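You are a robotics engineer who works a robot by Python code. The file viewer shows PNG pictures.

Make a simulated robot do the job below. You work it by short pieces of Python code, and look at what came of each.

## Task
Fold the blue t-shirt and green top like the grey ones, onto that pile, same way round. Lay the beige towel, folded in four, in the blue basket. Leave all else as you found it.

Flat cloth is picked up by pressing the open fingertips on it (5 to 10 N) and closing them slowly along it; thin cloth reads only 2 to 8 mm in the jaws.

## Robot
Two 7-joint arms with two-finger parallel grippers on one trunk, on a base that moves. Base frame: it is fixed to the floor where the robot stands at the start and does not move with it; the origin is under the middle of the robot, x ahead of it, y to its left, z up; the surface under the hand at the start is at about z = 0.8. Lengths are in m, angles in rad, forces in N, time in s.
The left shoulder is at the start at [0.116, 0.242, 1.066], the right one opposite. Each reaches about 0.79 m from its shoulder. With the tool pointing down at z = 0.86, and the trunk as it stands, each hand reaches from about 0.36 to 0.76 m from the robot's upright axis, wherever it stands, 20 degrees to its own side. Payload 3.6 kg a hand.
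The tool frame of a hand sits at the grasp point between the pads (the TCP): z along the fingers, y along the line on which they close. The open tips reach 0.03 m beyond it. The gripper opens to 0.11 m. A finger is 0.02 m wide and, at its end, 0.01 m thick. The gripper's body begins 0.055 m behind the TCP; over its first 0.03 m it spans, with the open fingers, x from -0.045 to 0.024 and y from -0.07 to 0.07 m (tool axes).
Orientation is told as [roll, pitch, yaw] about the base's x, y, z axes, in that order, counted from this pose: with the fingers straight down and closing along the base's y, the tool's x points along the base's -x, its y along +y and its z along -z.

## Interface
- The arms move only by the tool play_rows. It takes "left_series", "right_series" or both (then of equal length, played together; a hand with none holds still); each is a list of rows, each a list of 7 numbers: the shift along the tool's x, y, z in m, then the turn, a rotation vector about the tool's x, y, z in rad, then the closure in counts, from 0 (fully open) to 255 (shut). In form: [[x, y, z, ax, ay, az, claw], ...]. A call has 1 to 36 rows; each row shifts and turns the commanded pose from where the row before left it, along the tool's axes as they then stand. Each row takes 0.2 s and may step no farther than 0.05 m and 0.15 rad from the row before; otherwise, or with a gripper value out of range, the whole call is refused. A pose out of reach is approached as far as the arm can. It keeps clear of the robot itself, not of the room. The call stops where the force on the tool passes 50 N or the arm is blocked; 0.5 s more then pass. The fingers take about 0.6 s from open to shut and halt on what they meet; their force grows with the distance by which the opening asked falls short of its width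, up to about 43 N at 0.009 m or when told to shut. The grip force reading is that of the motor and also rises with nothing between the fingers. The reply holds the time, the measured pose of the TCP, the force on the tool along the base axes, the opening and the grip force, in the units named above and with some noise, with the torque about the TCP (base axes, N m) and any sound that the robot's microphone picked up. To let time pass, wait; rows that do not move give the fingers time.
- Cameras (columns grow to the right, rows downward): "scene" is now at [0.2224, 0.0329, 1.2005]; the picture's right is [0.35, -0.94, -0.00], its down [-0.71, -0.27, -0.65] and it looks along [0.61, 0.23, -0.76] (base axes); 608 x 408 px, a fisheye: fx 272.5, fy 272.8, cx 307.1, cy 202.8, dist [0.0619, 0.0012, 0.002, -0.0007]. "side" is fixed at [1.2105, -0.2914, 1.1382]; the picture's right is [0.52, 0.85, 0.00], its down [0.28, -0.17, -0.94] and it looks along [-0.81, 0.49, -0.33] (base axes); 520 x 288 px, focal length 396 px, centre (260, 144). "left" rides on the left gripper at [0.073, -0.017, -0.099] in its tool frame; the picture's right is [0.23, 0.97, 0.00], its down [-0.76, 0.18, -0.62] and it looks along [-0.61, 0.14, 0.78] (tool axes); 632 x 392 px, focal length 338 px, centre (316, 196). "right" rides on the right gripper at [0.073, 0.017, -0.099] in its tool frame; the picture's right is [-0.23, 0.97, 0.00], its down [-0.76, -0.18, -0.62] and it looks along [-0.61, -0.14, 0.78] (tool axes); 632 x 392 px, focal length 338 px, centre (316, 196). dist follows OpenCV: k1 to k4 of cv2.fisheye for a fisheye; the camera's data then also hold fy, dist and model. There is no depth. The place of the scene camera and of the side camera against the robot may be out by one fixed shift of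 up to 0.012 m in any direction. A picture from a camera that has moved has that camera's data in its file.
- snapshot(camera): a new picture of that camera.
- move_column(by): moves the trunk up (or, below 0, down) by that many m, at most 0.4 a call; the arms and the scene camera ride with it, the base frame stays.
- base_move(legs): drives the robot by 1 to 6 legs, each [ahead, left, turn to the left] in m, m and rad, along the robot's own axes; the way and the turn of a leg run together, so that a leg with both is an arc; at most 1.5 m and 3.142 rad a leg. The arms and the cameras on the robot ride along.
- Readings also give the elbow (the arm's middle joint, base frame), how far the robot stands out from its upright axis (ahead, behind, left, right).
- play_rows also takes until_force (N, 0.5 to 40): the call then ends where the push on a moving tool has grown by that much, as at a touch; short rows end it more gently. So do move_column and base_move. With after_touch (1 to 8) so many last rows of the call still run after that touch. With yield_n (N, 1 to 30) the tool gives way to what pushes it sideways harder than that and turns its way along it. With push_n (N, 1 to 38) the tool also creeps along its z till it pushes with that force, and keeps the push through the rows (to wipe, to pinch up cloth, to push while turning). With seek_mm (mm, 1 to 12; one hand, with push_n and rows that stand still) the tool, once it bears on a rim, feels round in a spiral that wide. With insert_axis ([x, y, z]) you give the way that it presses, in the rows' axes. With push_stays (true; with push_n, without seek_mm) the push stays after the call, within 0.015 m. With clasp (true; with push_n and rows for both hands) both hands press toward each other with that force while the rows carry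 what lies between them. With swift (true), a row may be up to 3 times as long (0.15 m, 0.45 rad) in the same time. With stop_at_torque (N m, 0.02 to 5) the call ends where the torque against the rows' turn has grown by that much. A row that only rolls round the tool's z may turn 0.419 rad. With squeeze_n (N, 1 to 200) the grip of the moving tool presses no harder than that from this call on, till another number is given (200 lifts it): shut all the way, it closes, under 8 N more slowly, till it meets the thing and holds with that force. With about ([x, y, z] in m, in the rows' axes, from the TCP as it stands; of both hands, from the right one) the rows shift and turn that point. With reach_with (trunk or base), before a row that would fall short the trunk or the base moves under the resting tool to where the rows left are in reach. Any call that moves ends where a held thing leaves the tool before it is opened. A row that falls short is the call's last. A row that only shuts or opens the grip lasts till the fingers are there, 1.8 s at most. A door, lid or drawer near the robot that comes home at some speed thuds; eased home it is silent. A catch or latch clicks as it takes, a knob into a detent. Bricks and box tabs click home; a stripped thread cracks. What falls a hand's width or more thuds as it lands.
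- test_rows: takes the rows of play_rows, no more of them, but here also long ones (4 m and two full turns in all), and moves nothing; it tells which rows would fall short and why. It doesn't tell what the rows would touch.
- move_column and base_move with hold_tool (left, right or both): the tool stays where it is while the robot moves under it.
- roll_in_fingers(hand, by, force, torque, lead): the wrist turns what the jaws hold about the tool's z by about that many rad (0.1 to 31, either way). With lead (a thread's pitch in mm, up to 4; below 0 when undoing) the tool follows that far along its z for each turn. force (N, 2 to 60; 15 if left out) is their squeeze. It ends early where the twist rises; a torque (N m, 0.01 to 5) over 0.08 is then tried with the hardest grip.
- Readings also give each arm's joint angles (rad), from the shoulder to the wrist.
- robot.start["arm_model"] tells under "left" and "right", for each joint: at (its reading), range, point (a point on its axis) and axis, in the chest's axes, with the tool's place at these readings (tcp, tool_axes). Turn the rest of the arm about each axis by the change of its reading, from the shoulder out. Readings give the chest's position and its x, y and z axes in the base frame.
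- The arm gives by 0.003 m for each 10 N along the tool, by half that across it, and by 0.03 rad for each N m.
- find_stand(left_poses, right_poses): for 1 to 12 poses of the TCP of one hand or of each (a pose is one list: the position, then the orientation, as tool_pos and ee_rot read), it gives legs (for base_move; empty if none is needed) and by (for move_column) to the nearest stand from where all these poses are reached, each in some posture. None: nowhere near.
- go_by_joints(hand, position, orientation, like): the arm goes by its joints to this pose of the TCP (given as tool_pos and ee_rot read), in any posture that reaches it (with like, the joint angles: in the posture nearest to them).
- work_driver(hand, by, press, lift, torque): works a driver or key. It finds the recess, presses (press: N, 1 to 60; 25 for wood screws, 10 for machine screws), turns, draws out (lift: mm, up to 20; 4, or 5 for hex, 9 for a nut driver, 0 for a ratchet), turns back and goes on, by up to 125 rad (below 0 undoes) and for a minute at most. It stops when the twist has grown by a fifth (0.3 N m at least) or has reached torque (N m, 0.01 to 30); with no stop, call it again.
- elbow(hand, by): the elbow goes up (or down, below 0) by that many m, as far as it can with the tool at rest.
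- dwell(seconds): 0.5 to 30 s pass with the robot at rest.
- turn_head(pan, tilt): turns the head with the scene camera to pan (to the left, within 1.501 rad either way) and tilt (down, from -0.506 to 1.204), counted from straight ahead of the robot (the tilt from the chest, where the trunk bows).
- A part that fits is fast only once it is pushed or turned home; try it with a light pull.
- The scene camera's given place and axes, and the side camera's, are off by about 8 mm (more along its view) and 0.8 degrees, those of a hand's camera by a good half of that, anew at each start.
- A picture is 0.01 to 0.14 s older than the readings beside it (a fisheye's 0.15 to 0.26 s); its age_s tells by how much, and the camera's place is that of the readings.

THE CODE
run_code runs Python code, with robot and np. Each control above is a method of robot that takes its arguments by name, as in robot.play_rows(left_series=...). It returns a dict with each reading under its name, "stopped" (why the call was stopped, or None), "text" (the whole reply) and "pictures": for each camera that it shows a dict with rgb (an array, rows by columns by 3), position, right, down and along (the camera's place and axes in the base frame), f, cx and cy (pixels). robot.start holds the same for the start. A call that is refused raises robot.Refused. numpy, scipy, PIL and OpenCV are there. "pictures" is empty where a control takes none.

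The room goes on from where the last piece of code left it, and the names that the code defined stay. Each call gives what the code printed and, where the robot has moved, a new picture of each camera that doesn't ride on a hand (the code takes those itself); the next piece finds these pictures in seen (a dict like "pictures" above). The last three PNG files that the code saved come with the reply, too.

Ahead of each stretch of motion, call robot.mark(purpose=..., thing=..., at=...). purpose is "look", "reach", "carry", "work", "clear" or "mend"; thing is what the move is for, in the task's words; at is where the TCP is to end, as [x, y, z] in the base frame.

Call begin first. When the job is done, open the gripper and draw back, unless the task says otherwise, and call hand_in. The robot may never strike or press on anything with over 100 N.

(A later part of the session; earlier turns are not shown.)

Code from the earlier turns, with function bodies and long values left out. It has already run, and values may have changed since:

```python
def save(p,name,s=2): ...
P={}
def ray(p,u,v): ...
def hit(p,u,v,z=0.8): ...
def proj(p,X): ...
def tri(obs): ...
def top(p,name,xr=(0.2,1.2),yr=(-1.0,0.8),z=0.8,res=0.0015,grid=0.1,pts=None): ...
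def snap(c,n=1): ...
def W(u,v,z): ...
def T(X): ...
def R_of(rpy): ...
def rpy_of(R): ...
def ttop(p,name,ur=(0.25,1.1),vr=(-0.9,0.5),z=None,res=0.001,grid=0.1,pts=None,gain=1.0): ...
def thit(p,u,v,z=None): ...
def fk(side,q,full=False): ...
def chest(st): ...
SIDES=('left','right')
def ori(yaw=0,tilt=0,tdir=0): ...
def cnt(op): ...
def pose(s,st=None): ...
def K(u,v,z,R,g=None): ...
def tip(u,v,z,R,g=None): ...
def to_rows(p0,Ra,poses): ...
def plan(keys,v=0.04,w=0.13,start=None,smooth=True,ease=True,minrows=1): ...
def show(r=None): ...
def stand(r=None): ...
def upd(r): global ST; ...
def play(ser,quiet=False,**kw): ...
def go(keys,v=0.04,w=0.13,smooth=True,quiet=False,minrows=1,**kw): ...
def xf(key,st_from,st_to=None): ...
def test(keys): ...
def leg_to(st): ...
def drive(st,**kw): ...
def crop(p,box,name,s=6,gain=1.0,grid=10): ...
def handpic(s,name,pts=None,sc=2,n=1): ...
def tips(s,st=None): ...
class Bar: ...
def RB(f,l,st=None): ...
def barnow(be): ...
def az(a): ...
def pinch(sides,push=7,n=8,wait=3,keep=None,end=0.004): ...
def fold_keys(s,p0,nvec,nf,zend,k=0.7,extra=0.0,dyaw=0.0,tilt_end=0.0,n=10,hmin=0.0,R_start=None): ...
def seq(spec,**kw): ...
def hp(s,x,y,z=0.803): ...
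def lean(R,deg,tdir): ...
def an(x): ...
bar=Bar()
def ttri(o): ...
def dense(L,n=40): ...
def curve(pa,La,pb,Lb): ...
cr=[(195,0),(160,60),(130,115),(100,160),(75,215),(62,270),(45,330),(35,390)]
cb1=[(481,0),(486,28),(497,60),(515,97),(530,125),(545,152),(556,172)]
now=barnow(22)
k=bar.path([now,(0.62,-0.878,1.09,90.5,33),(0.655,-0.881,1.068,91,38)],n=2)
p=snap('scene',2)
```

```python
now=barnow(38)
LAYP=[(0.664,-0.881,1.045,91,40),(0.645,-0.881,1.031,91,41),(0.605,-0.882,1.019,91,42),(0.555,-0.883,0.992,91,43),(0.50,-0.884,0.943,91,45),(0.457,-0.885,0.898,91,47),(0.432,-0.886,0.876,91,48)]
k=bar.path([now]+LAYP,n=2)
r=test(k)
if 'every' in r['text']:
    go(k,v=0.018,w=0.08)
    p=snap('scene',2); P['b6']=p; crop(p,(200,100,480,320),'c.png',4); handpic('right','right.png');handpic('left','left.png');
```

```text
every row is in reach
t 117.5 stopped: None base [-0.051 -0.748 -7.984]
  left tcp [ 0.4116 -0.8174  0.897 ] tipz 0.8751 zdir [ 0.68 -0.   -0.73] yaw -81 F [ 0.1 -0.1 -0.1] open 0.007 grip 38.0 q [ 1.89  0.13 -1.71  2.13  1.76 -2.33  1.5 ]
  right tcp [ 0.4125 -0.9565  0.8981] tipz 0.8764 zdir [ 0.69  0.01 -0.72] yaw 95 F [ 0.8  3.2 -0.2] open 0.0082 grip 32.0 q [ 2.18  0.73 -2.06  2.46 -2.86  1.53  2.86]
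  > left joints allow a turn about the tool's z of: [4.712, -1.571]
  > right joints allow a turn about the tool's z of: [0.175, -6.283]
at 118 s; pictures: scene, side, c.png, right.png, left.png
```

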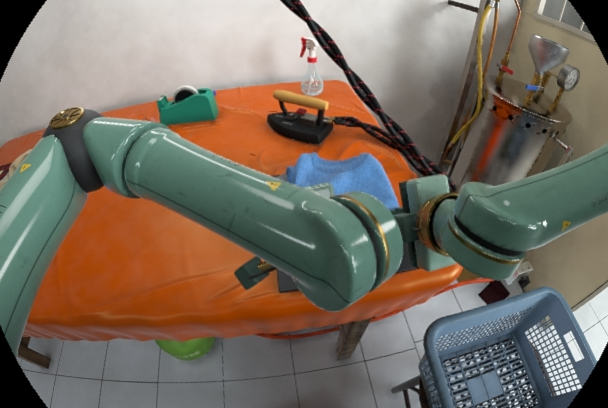

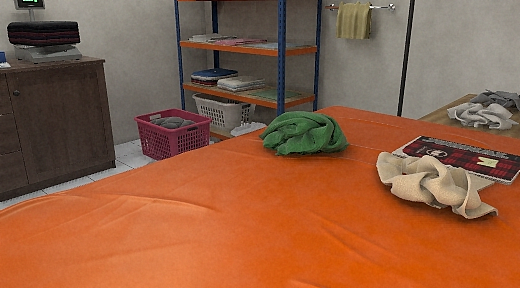

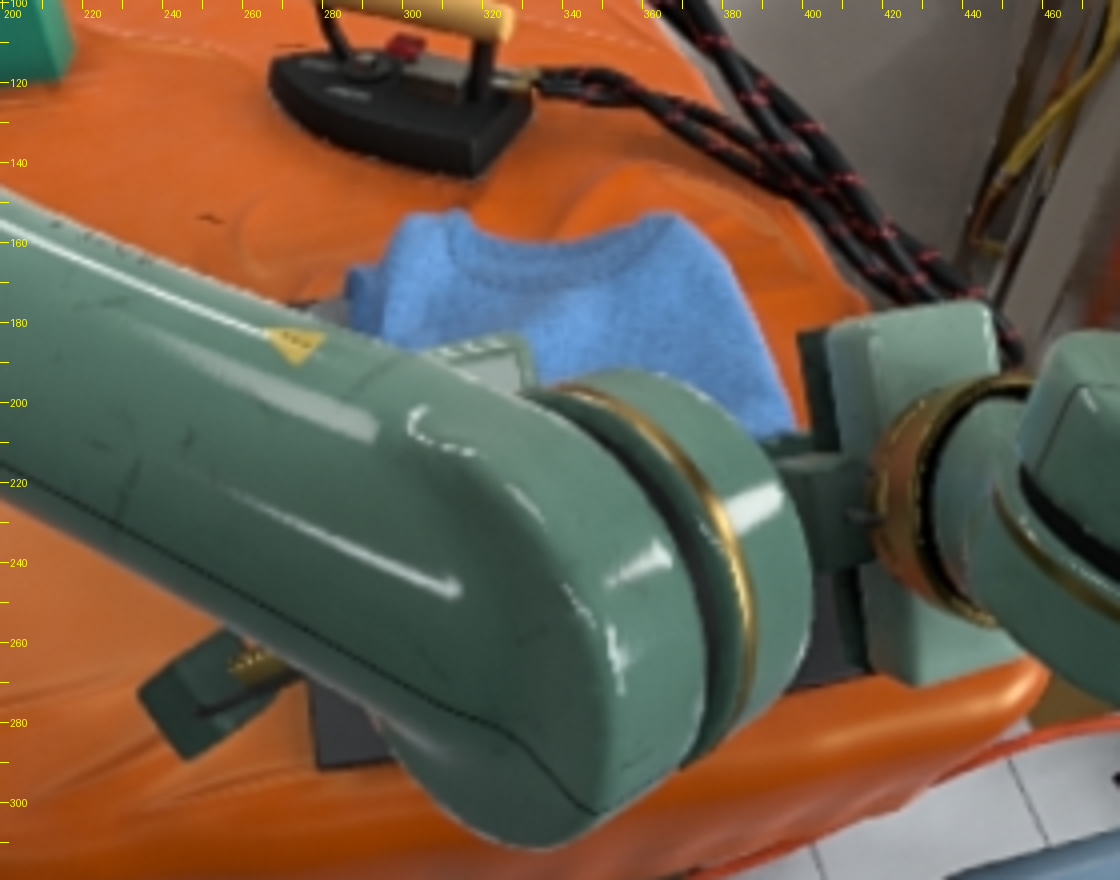

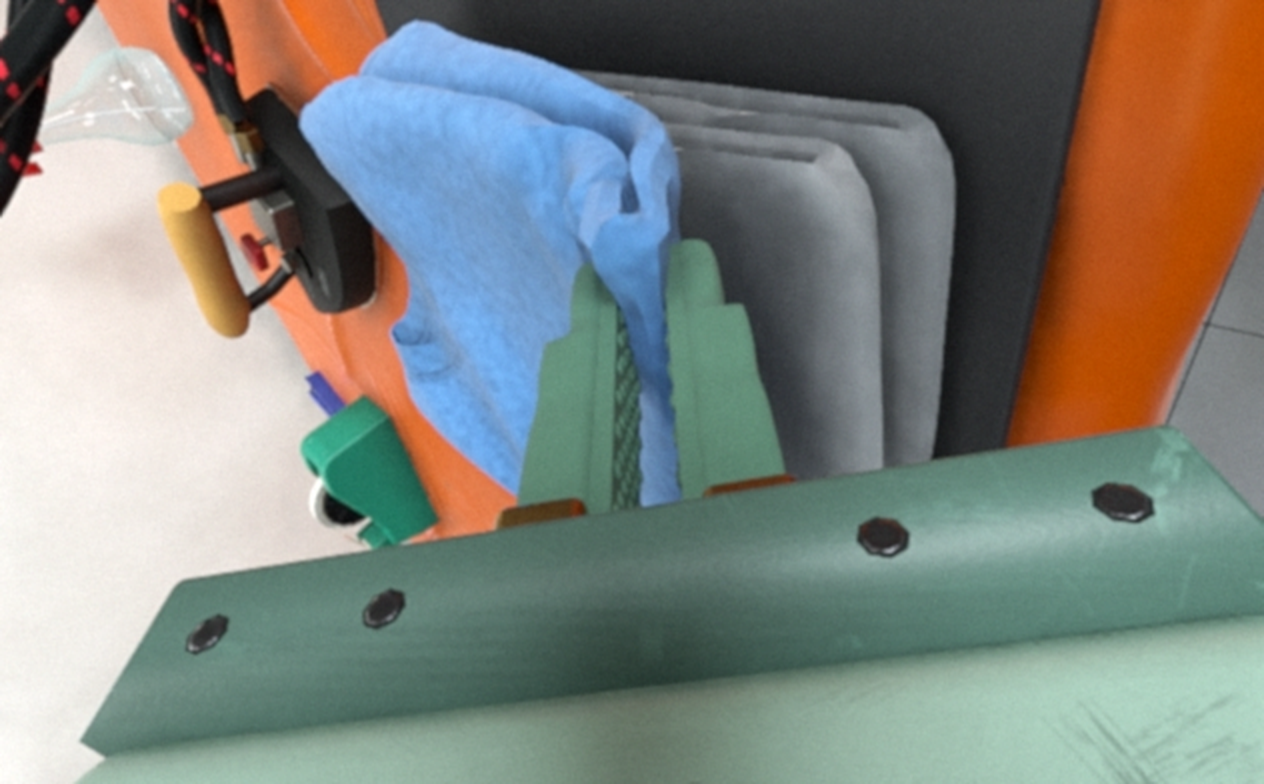

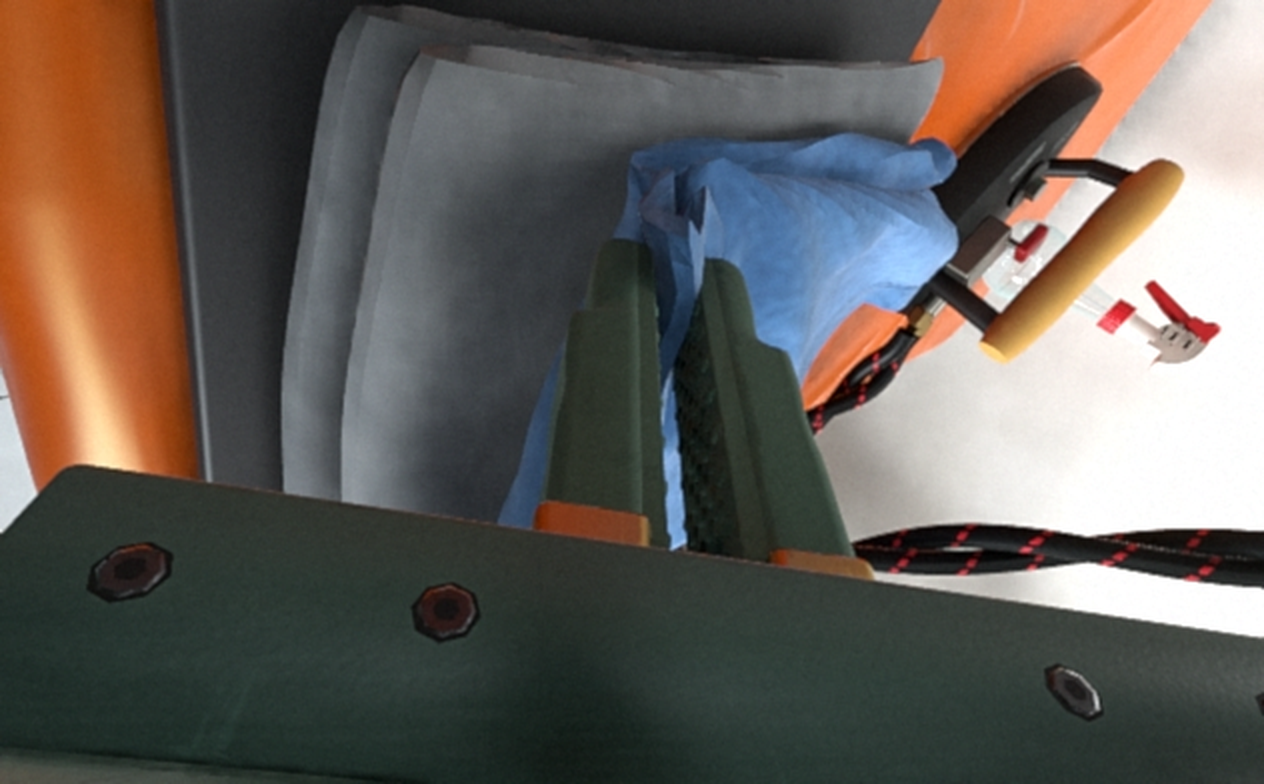

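```python
print('grey NL',hp('left',420,55,0.84),'FL',hp('left',942,60,0.84),'front',hp('left',345,400,0.84),'| blue L near',hp('left',635,152,0.865),'far',hp('left',940,145,0.85))
print('grey NR',hp('right',845,150,0.84),'front',hp('right',882,400,0.84),'side',hp('right',590,75,0.82),'| blue R near',hp('right',640,110,0.865),'far',hp('right',420,22,0.85),hp('right',310,110,0.87))
for nm,uv in dict(cl=(314,152),cr=(366,153),sl=(299,155),hl=(288,167),r=(398,205)).items(): print(nm,thit(P['b6'],*uv,0.865))
print('grey cl,cr',thit(P['b5'],292,170,0.84),thit(P['b5'],340,164,0.84),'sl',thit(P['b5'],275,178,0.84),'sr',thit(P['b5'],363,166,0.84))
```

```text
grey NL [ 0.3953 -0.7853  0.84  ] FL [ 0.6057 -0.7647  0.84  ] front [ 0.389  -0.8661  0.84  ] | blue L near [ 0.429  -0.7901  0.865 ] far [ 0.626  -0.7924  0.85  ]
grey NR [ 0.4047 -0.9777  0.84  ] front [ 0.3927 -0.9177  0.84  ] side [ 0.4997 -0.9809  0.82  ] | blue R near [ 0.4349 -0.9911  0.865 ] far [ 0.5335 -1.0023  0.85  ] [ 0.5889 -0.9797  0.87  ]
cl [ 0.6555 -0.8651  0.865 ]
cr [ 0.6382 -0.9771  0.865 ]
sl [ 0.6491 -0.8318  0.865 ]
hl [ 0.6116 -0.805   0.865 ]
r [ 0.4787 -0.9887  0.865 ]
grey cl,cr [ 0.6319 -0.8141  0.84  ] [ 0.6383 -0.9205  0.84  ] sl [ 0.611  -0.7767  0.84  ] sr [ 0.6251 -0.9697  0.84  ]
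at 118 s; pictures: none, as the robot has not moved
```

```python
now=barnow(48); print(now)
k=bar.keys([(0.428,-0.881,0.878,94,45),(0.423,-0.877,0.873,96,43)])
r=test(k)
if 'every' in r['text']:
    go(k,v=0.006,w=0.03)
    p=snap('scene',2); P['b6']=p; crop(p,(200,100,480,320),'c.png',4); handpic('right','right.png');handpic('left','left.png');
```

```text
(np.float64(0.43263784964866214), np.float64(-0.8869219280001295), np.float64(0.8757676484983818), np.float64(90.46827461167794), 48)
every row is in reach
t 122.5 stopped: None base [-0.051 -0.748 -7.984]
  left tcp [ 0.3975 -0.8093  0.8963] tipz 0.8728 zdir [ 0.62  0.06 -0.78] yaw -77 F [ 0.7 -0.6  0. ] open 0.0072 grip 38.4 q [ 1.94  0.11 -1.72  2.12  1.89 -2.3   1.59]
  right tcp [ 0.4114 -0.9478  0.8968] tipz 0.8734 zdir [ 0.62  0.05 -0.78] yaw 100 F [ 0.6  2.9 -0.2] open 0.0082 grip 32.6 q [ 2.18  0.74 -2.01  2.42 -2.69  1.44  2.73]
  > left joints allow a turn about the tool's z of: [4.712, -1.571]
  > right joints allow a turn about the tool's z of: [0.524, -6.283]
at 123 s; pictures: scene, side, c.png, right.png, left.png
```

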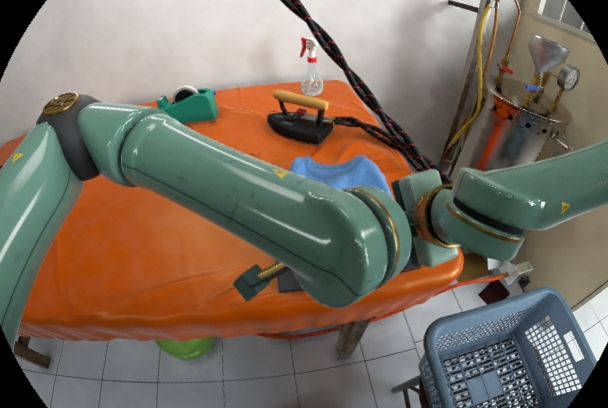

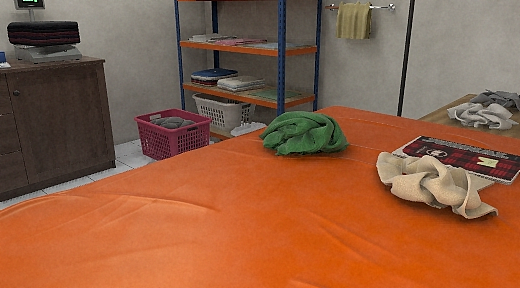

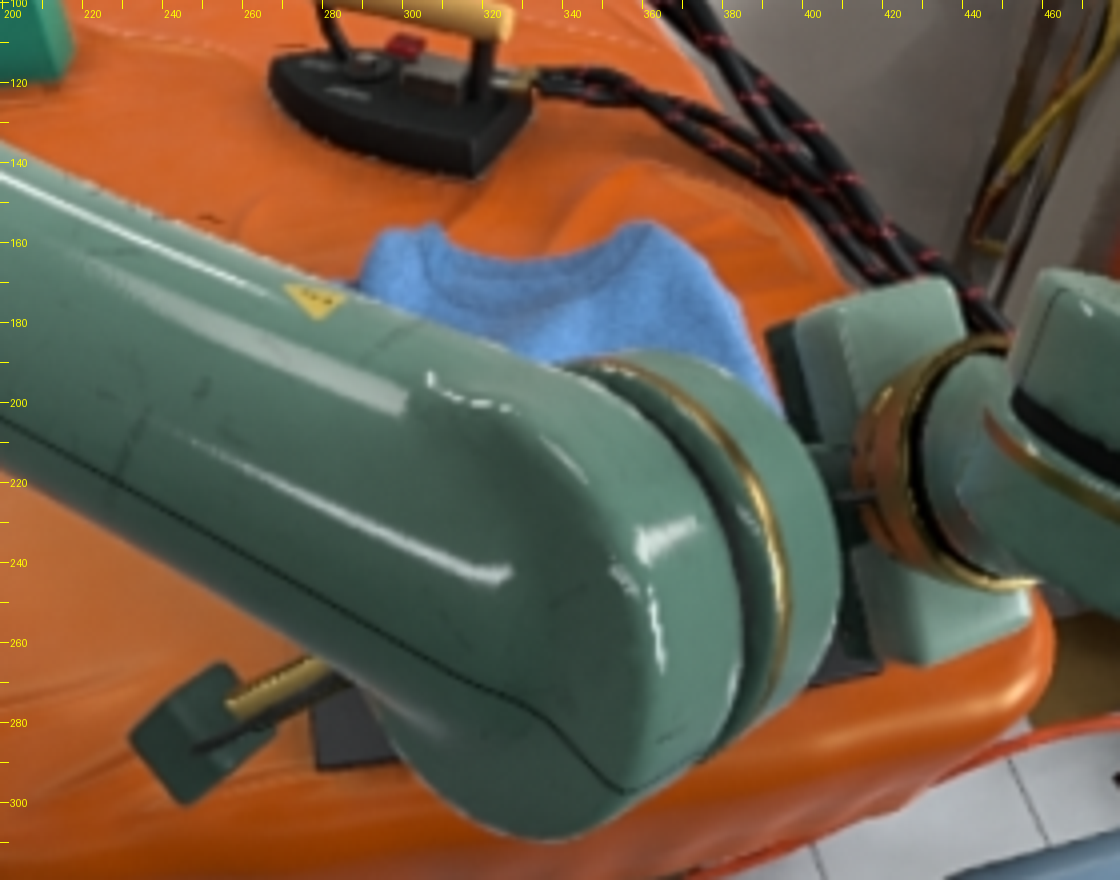

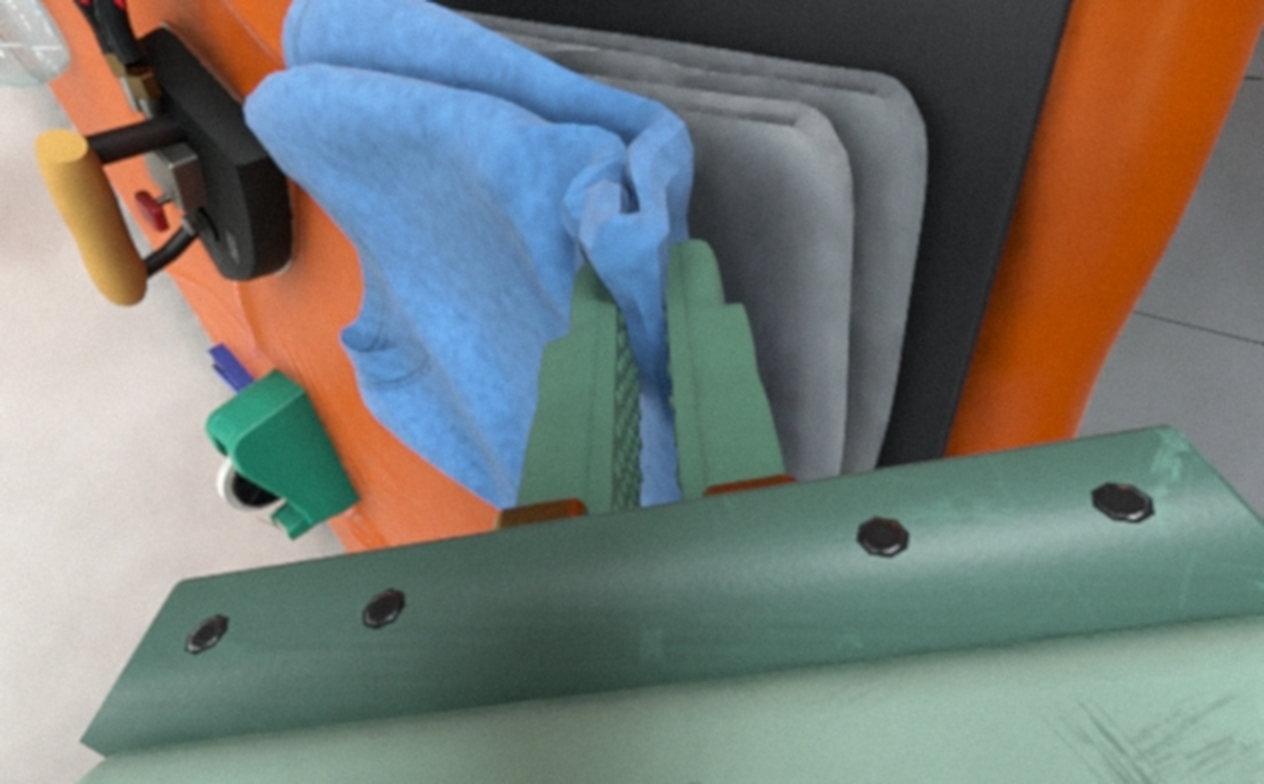

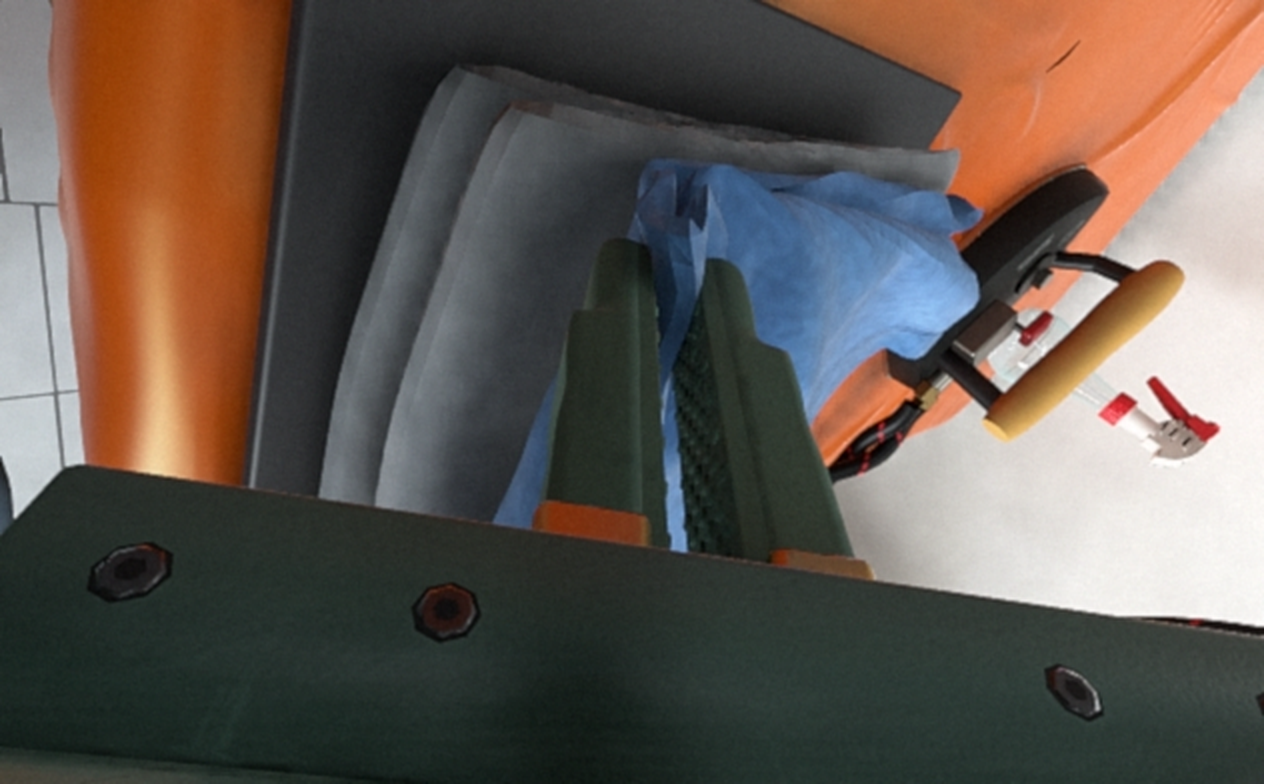

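```python
robot.mark(purpose="clear", thing="blue t-shirt", at=list(map(float,W(*RB(0.52,-0.28),1.04))))
L_=[((0.421,-0.877,0.875,96,42),0.018),((0.418,-0.877,0.878,96,40),0.028),((0.408,-0.877,0.880,96,36),0.03),((0.394,-0.878,0.883,96,31),0.03),((0.381,-0.879,0.889,96,26),0.03),((0.373,-0.88,0.905,96,21),0.03),((0.373,-0.88,0.93,96,16),0.03)]
k=bar.keys([x[0] for x in L_])
spec={s:[(q[0],q[1],cnt(x[1])) for q,x in zip(k[s],L_)] for s in SIDES}
print(robot.test_rows(**{s+'_series':to_rows(*pose(s),spec[s]) for s in SIDES})['text'])
seq(spec,quiet=True)
keys={'left':[tip(*RB(0.46,0.08),0.985,ori(-70,5),cnt(0.04)),tip(*RB(0.52,0.27),1.01,ori(-55,0),cnt(0.05))],
      'right':[tip(*RB(0.46,-0.19),0.985,ori(-215,5),cnt(0.04)),tip(*RB(0.50,-0.30),1.01,ori(-150,0),cnt(0.05))]}
test(keys)
go(keys,v=0.045,w=0.14)
p=snap('scene',3); P['b7']=p; crop(p,(200,100,480,320),'c.png',4); ttop(p,'t1.png',ur=(0.3,0.75),vr=(-1.1,-0.65),res=0.0006,z=0.86);
```

```text
every row is in reach
every row is in reach
t 129.3 stopped: None base [-0.051 -0.748 -7.984]
  left tcp [ 0.5005 -0.5521  1.0411] tipz 1.0111 zdir [ 0.  0. -1.] yaw -55 F [-0.4 -0.1 -0.1] open 0.0501 grip 0.1 q [ 2.14  0.89 -1.44  1.73  2.75 -2.43  1.01]
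  right tcp [ 0.4019 -1.1153  1.0402] tipz 1.0102 zdir [ 0. -0. -1.] yaw -150 F [0.1 0.2 0.3] open 0.0488 grip 0.1 q [ 2.63  0.93 -2.08  1.8  -1.76  1.98 -0.56]
  > left joints allow a turn about the tool's z of: [4.189, -2.618]
  > right joints allow a turn about the tool's z of: [4.014, -2.443]
at 129 s; pictures: scene, side, c.png, t1.png
```

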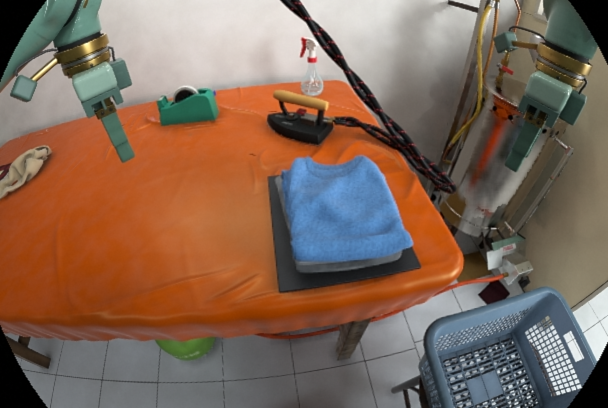

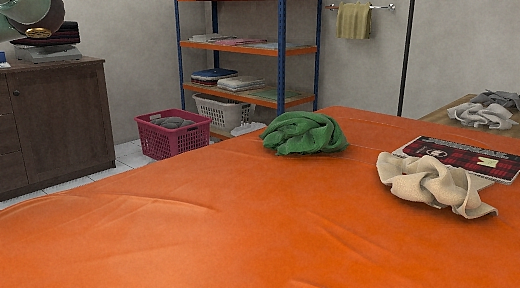

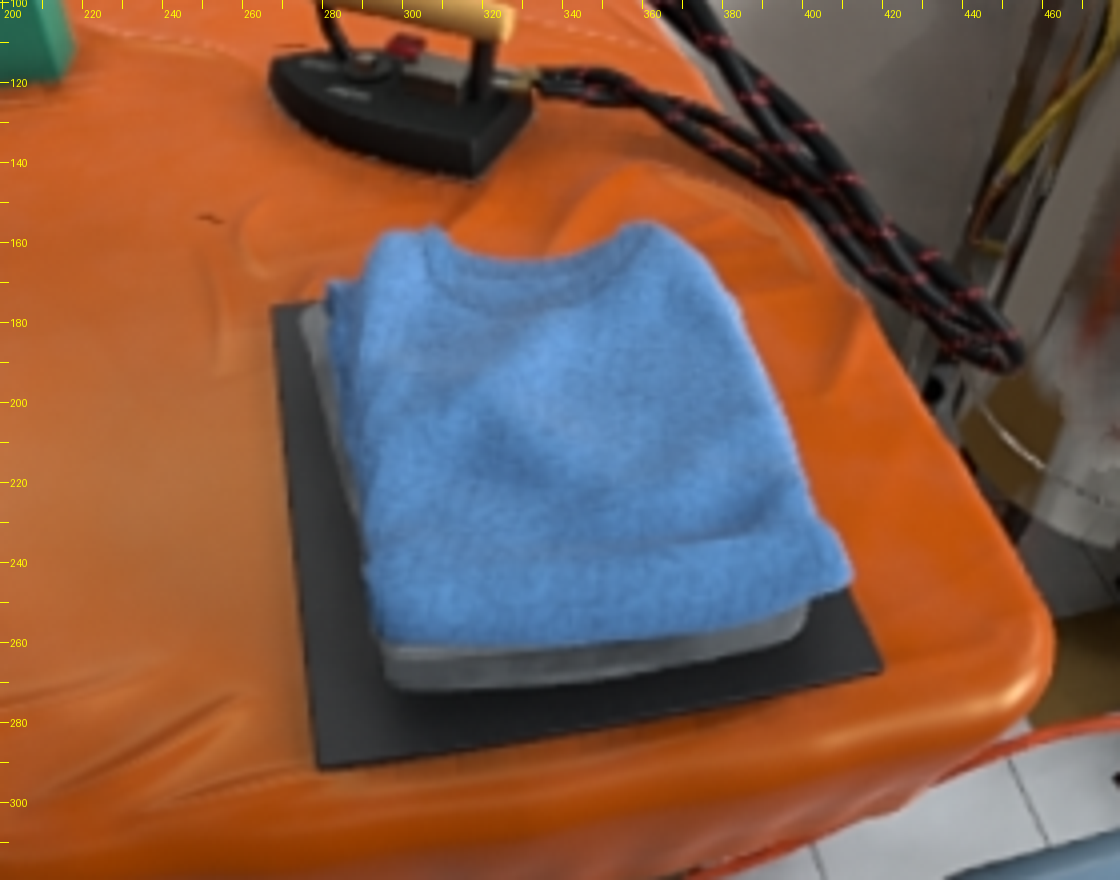

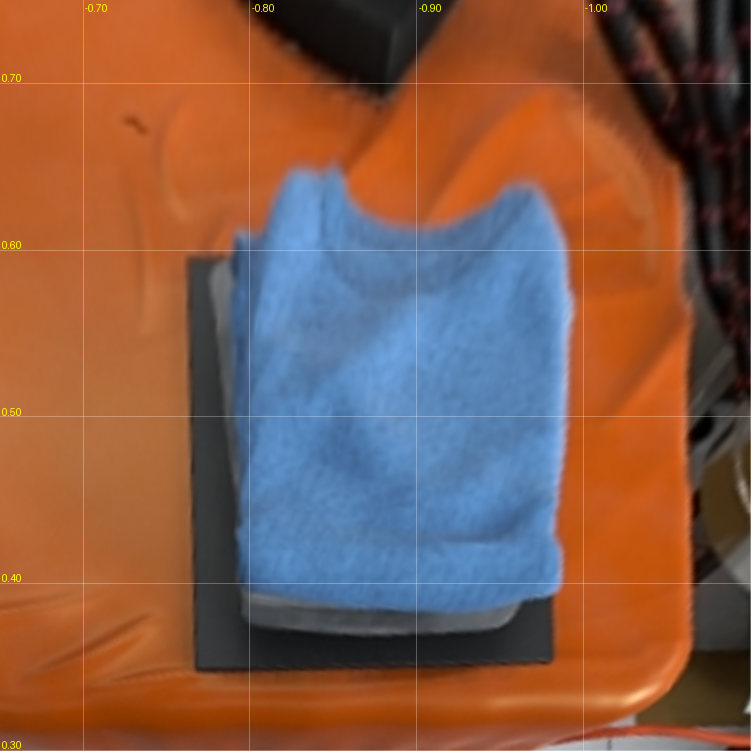

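```python
SG=(0.05,-0.02,5)
robot.mark(purpose="reach", thing="green top", at=list(map(float,W(0.55,0.18,0.90))))
drive(SG)
p=snap('scene',4); P['g0']=p; crop(p,(100,150,340,380),'c.png',5,1.3)
q=snap('side',4); P['g0s']=q; crop(q,(250,100,360,165),'c2.png',12,1.3)
handpic('left','left.png',n=3);
```

```text
t 133.4 stopped: None base [ 0.047 -0.014  4.965]
  left tcp [0.5411 0.3063 1.0405] tipz 1.0105 zdir [-0.  0. -1.] yaw -41 F [-0.1 -0.3  0.1] open 0.0501 grip 0.1 q [ 2.14  0.89 -1.44  1.73  2.75 -2.42  1.01]
  right tcp [ 0.5743 -0.2644  1.0401] tipz 1.0101 zdir [ 0. -0. -1.] yaw -137 F [ 0.3 -0.2  0.3] open 0.0488 grip 0.0 q [ 2.63  0.93 -2.08  1.8  -1.76  1.98 -0.56]
at 133 s; pictures: scene, side, c.png, c2.png, left.png
```

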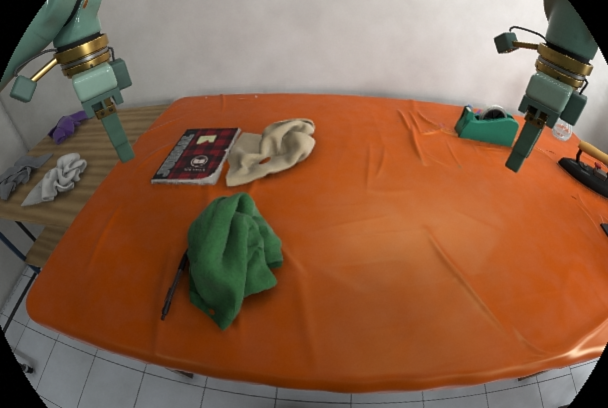

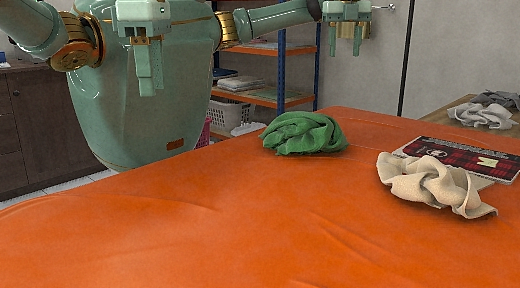

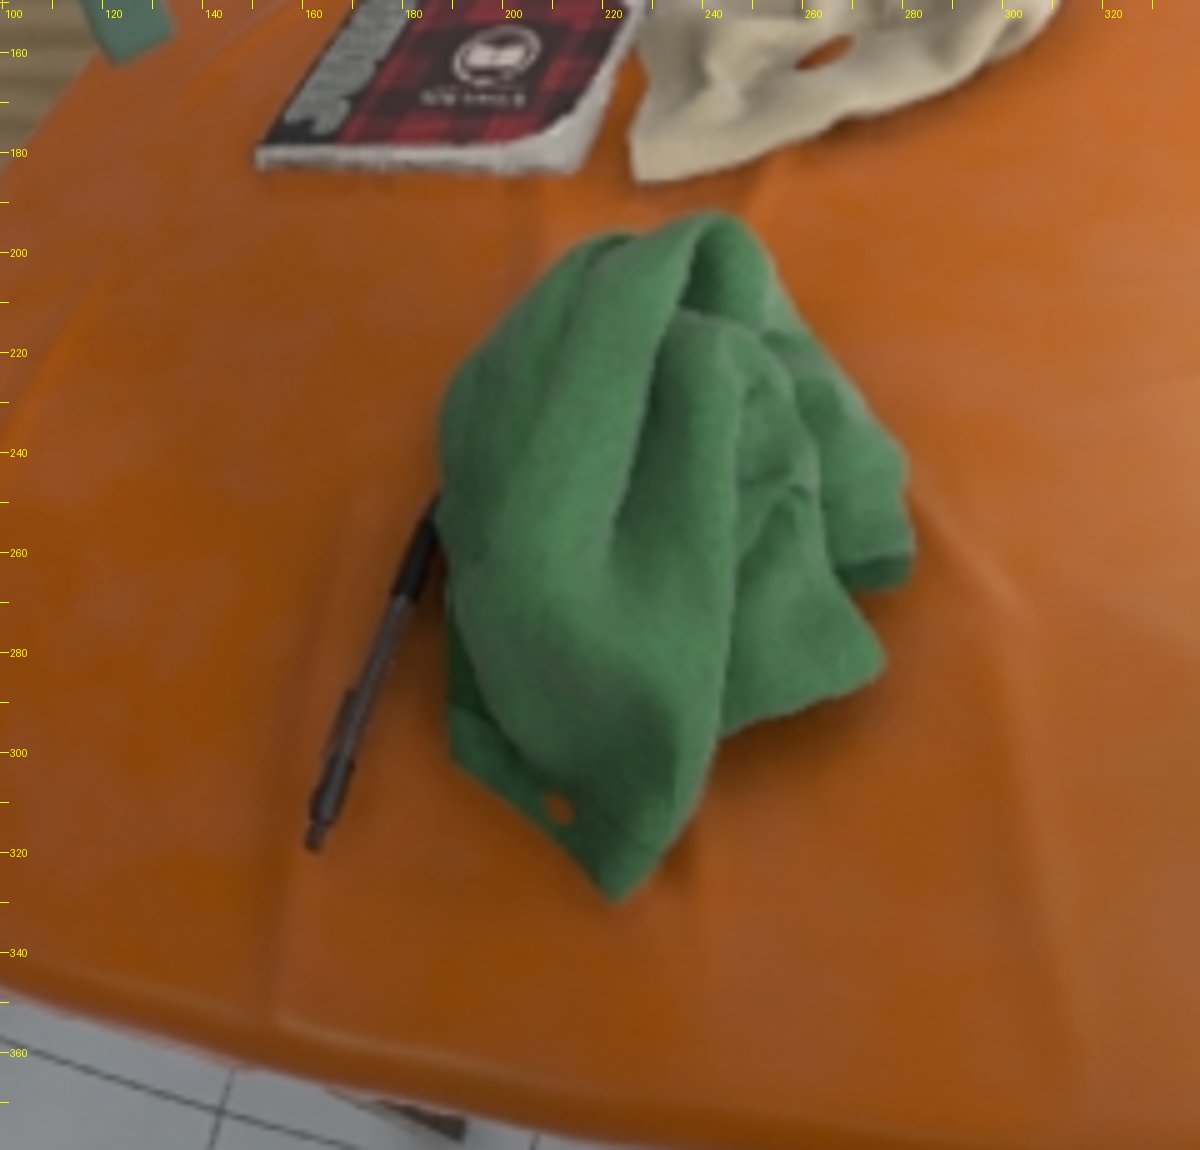

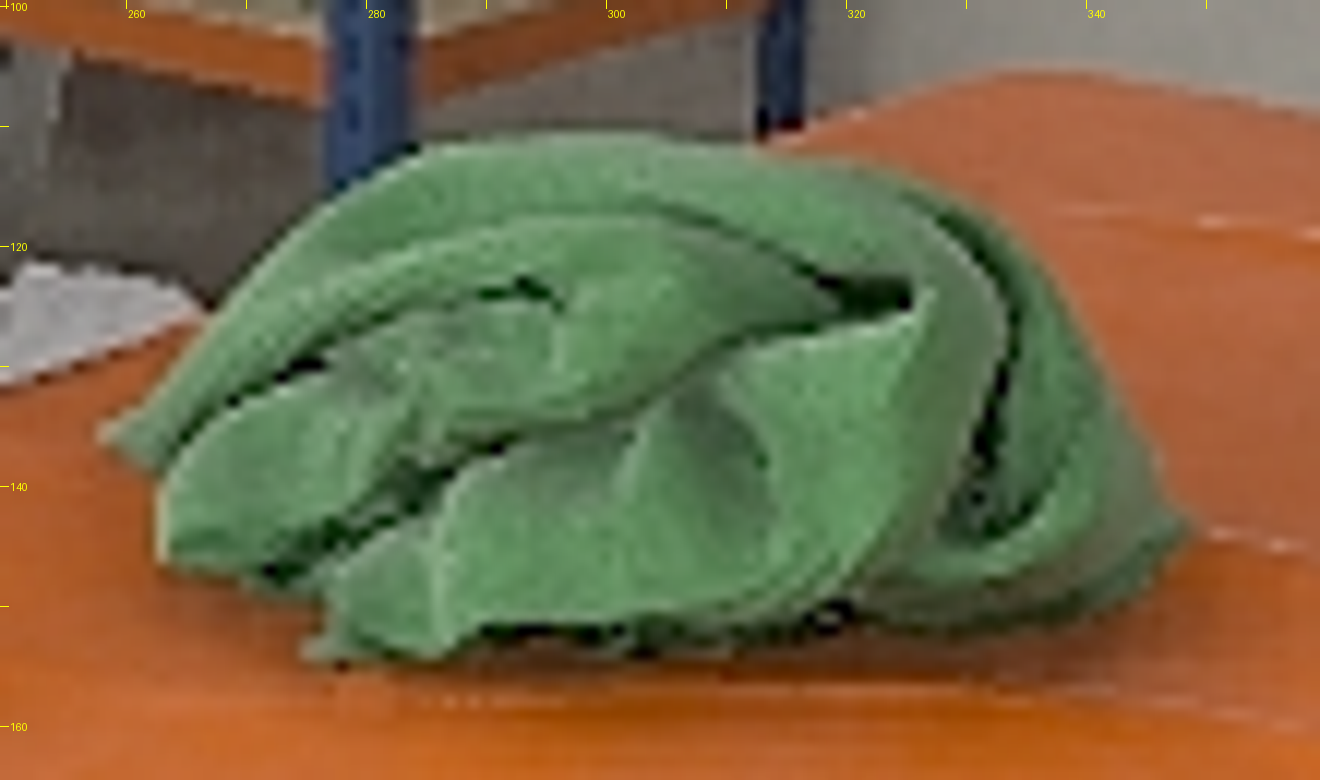

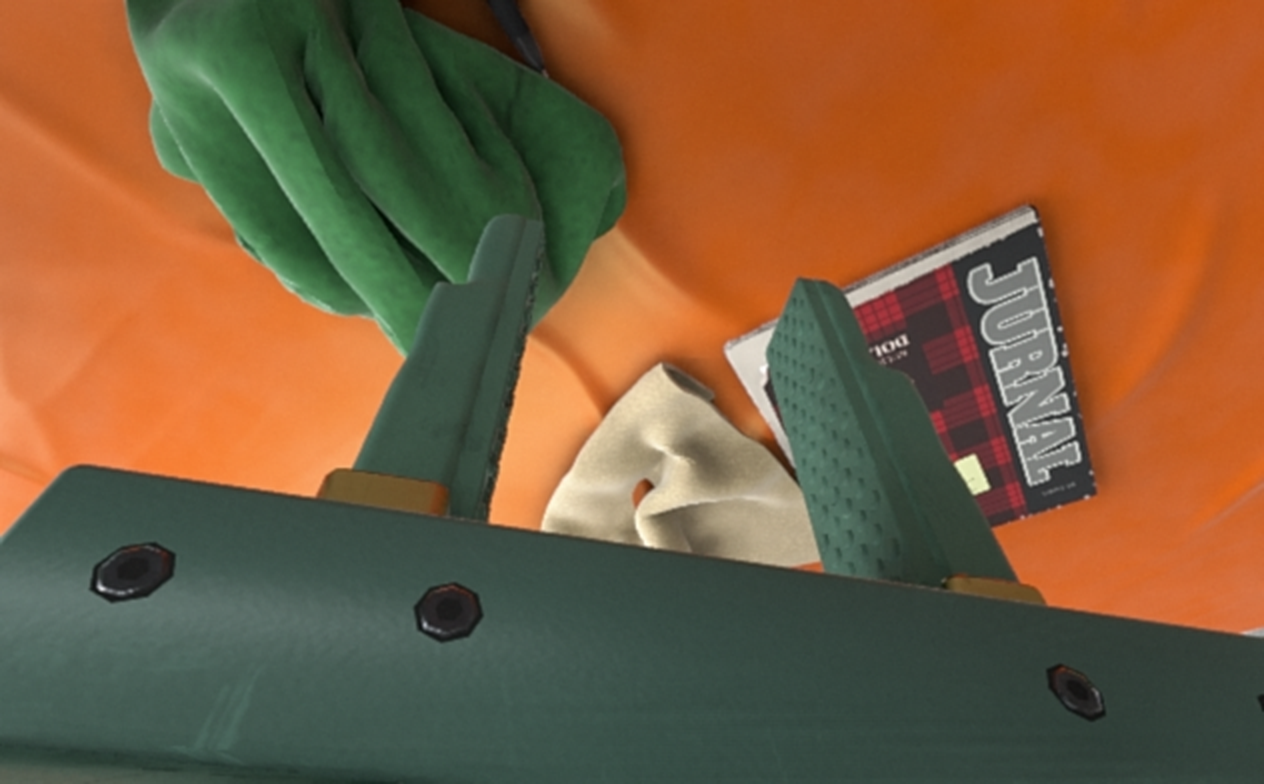

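```python
print(ttri([(P['g0'],222,330),(P['g0s'],258,135.5)]))
for uv in [(222,330),(190,300),(240,300)]: print(thit(P['g0'],*uv,0.81))
print('pen',thit(P['g0'],162,319,0.804),thit(P['g0'],187,249,0.804))
c=thit(P['g0'],222,330,0.81)
g=cnt(0.06)
RL=ori(-90+20)
keys={'left':[tip(0.47,0.22,0.975,ori(-60),g),tip(c[0]+0.02,c[1]+0.005,0.90,RL,g)]}
test({'left':keys['left']+[tip(c[0]+0.02,c[1],0.80,RL,g)]})
robot.mark(purpose="reach", thing="green top", at=list(map(float,W(c[0]+0.02,c[1],0.83))))
go(keys,v=0.04)
handpic('left','left.png',[c],n=3);
```

```text
(array([0.3903, 0.1444, 0.8106]), array([0.001, 0.001]))
[0.3911 0.1455 0.81  ]
[0.4305 0.2114 0.81  ]
[0.4437 0.129  0.81  ]
pen [0.3912 0.2519 0.804 ] [0.5303 0.2562 0.804 ]
every row is in reach
t 135.3 stopped: None base [ 0.047 -0.014  4.965]
  left tcp [0.4104 0.1505 0.9304] tipz 0.9004 zdir [ 0. -0. -1.] yaw -70 F [0.  0.  0.3] open 0.061 grip 0.1 q [ 1.91  0.69 -1.42  2.35  2.43 -2.05  1.05]
  right tcp [ 0.5741 -0.264   1.0404] tipz 1.0104 zdir [ 0. -0. -1.] yaw -137 F [0.  0.2 0.5] open 0.0488 grip 0.0 q [ 2.63  0.93 -2.08  1.8  -1.76  1.98 -0.56]
  > left joints allow a turn about the tool's z of: [4.538, -2.967]
at 135 s; pictures: scene, side, left.png
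```

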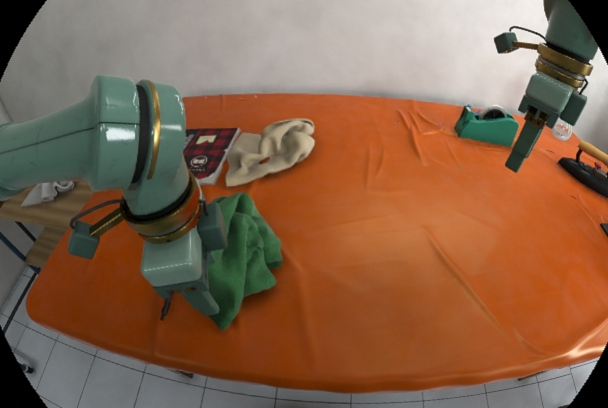

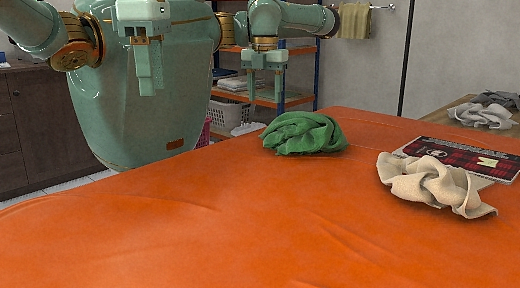

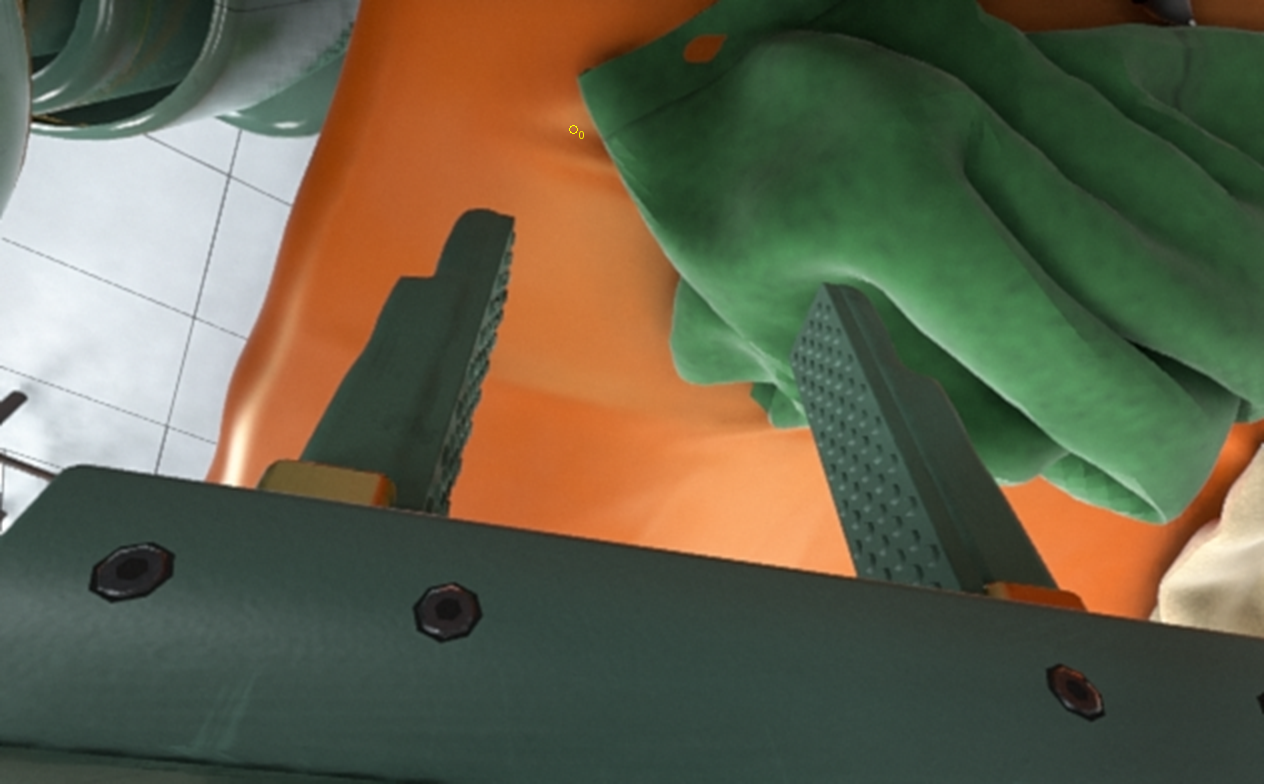

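```python
print(ttri([(P['left'],289,37),(P['g0'],222,330)]), ttri([(P['left'],289,37),(P['g0s'],258,135.5)]))
for z in (0.81,0.82): print(z,hp('left',578,75,z),'hem',hp('left',715,3,z-0.008),'seam',hp('left',640,205,z+0.005))
```

```text
(array([0.391 , 0.1536, 0.7911]), array([0.0056, 0.0056])) (array([0.3821, 0.1565, 0.8051]), array([0.0036, 0.0036]))
0.81 [0.3844 0.16   0.81  ] hem [0.4088 0.1972 0.802 ] seam [0.4215 0.1377 0.815 ]
0.82 [0.3837 0.1625 0.82  ] hem [0.407  0.1979 0.812 ] seam [0.419  0.1413 0.825 ]
at 135 s; pictures: none, as the robot has not moved
```

```python
g=cnt(0.044); RL=ori(-77); gl=np.array([0.384,0.159])+0.017*az(13)
go({'left':[tip(*(gl-0.004*az(13)),0.85,RL,g),tip(*gl,0.806,RL,g)]},v=0.022,quiet=True)
pinch(['left'],keep={'left':1},wait=5)
handpic('left','left.png');
```

```text
t 139.8 stopped: None base [ 0.047 -0.014  4.965]
  left tcp [0.4191 0.1682 0.8292] tipz 0.7992 zdir [ 0. -0. -1.] yaw -77 F [-2.5 -1.   6.7] open 0.0025 grip 43.3 q [ 1.56  0.75 -1.46  2.34  2.05 -2.03  0.81]
  right tcp [ 0.5734 -0.2641  1.0404] tipz 1.0104 zdir [ 0. -0. -1.] yaw -137 F [-0.1  0.4  0. ] open 0.0488 grip 0.1 q [ 2.63  0.93 -2.08  1.8  -1.76  1.98 -0.56]
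  > left joints allow a turn about the tool's z of: [4.189, -2.269]
at 140 s; pictures: scene, side, left.png
```

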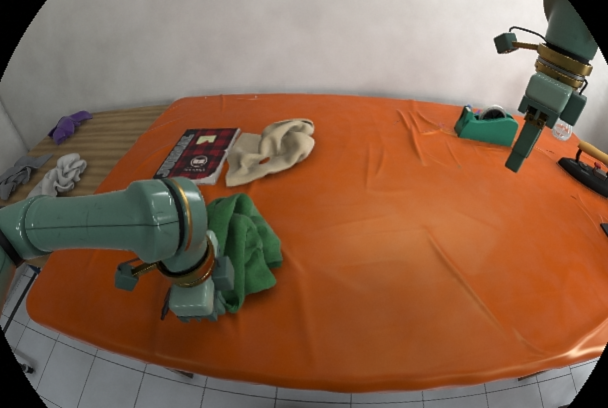

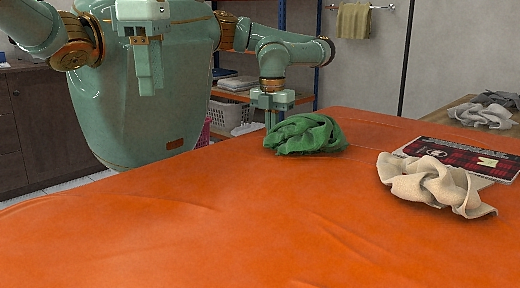

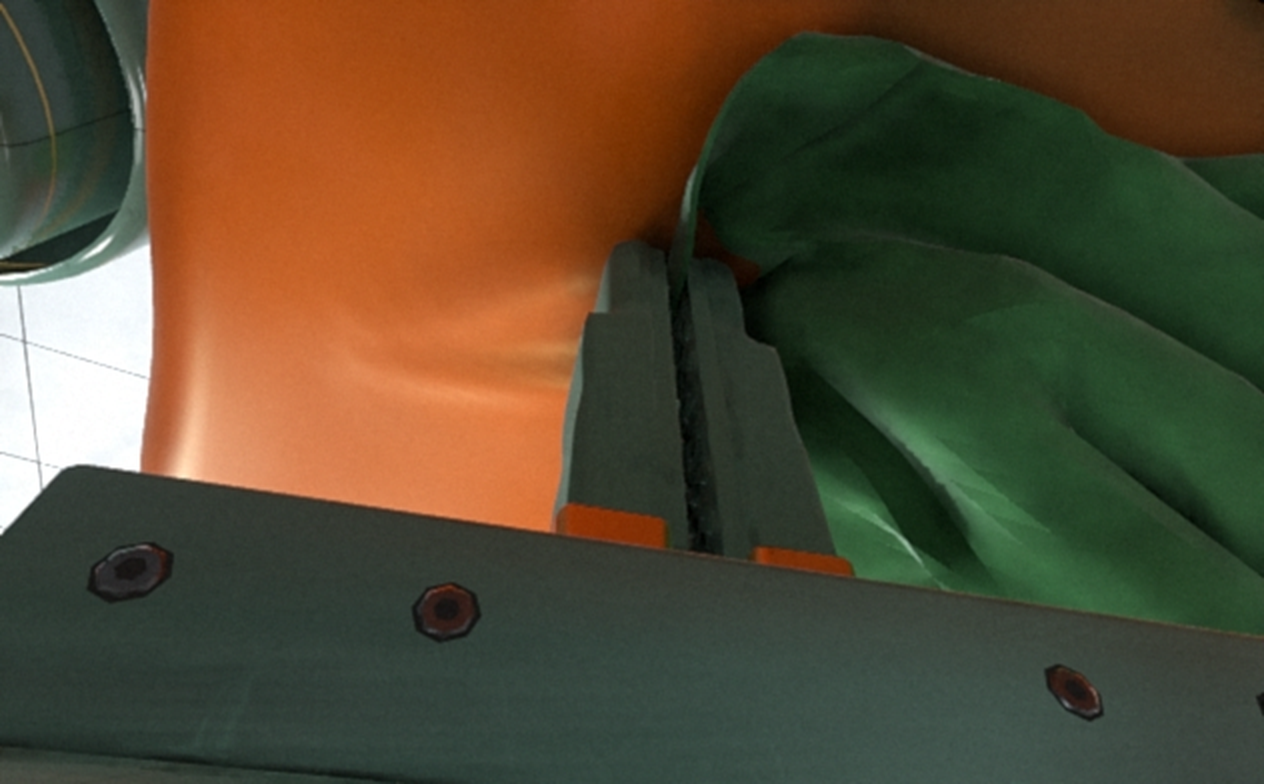

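```python
keys={'left':[tip(0.43,0.16,0.87,ori(-77,0),255),tip(0.52,0.12,1.02,ori(-80,15),255),tip(0.61,0.03,1.19,ori(-85,40),255),tip(0.66,-0.06,1.33,ori(-90,60),255)]}
test(keys)
robot.mark(purpose="work", thing="green top", at=list(map(float,keys['left'][-1][0])))
go(keys,v=0.035,w=0.1)
p=snap('scene',2); P['g1']=p; save(p,'scene.png'); q=snap('side',2); P['g1s']=q; save(q,'side.png'); handpic('left','left.png');
```

```text
every row is in reach
t 146.6 stopped: None base [ 0.047 -0.014  4.965]
  left tcp [ 0.6362 -0.0615  1.3427] tipz 1.3277 zdir [ 0.87  0.01 -0.5 ] yaw -90 F [ 0.1  0.7 -1.7] open 0.0025 grip 43.1 q [ 2.5  -0.31 -1.    0.75  1.54 -2.04 -0.04]
  right tcp [ 0.5744 -0.2641  1.0399] tipz 1.0099 zdir [ 0. -0. -1.] yaw -137 F [ 0.1 -0.1  0.2] open 0.0488 grip 0.0 q [ 2.63  0.93 -2.08  1.8  -1.76  1.98 -0.56]
  > left joints allow a turn about the tool's z of: [2.967, -2.967]
at 147 s; pictures: scene, side, scene.png, side.png, left.png
```

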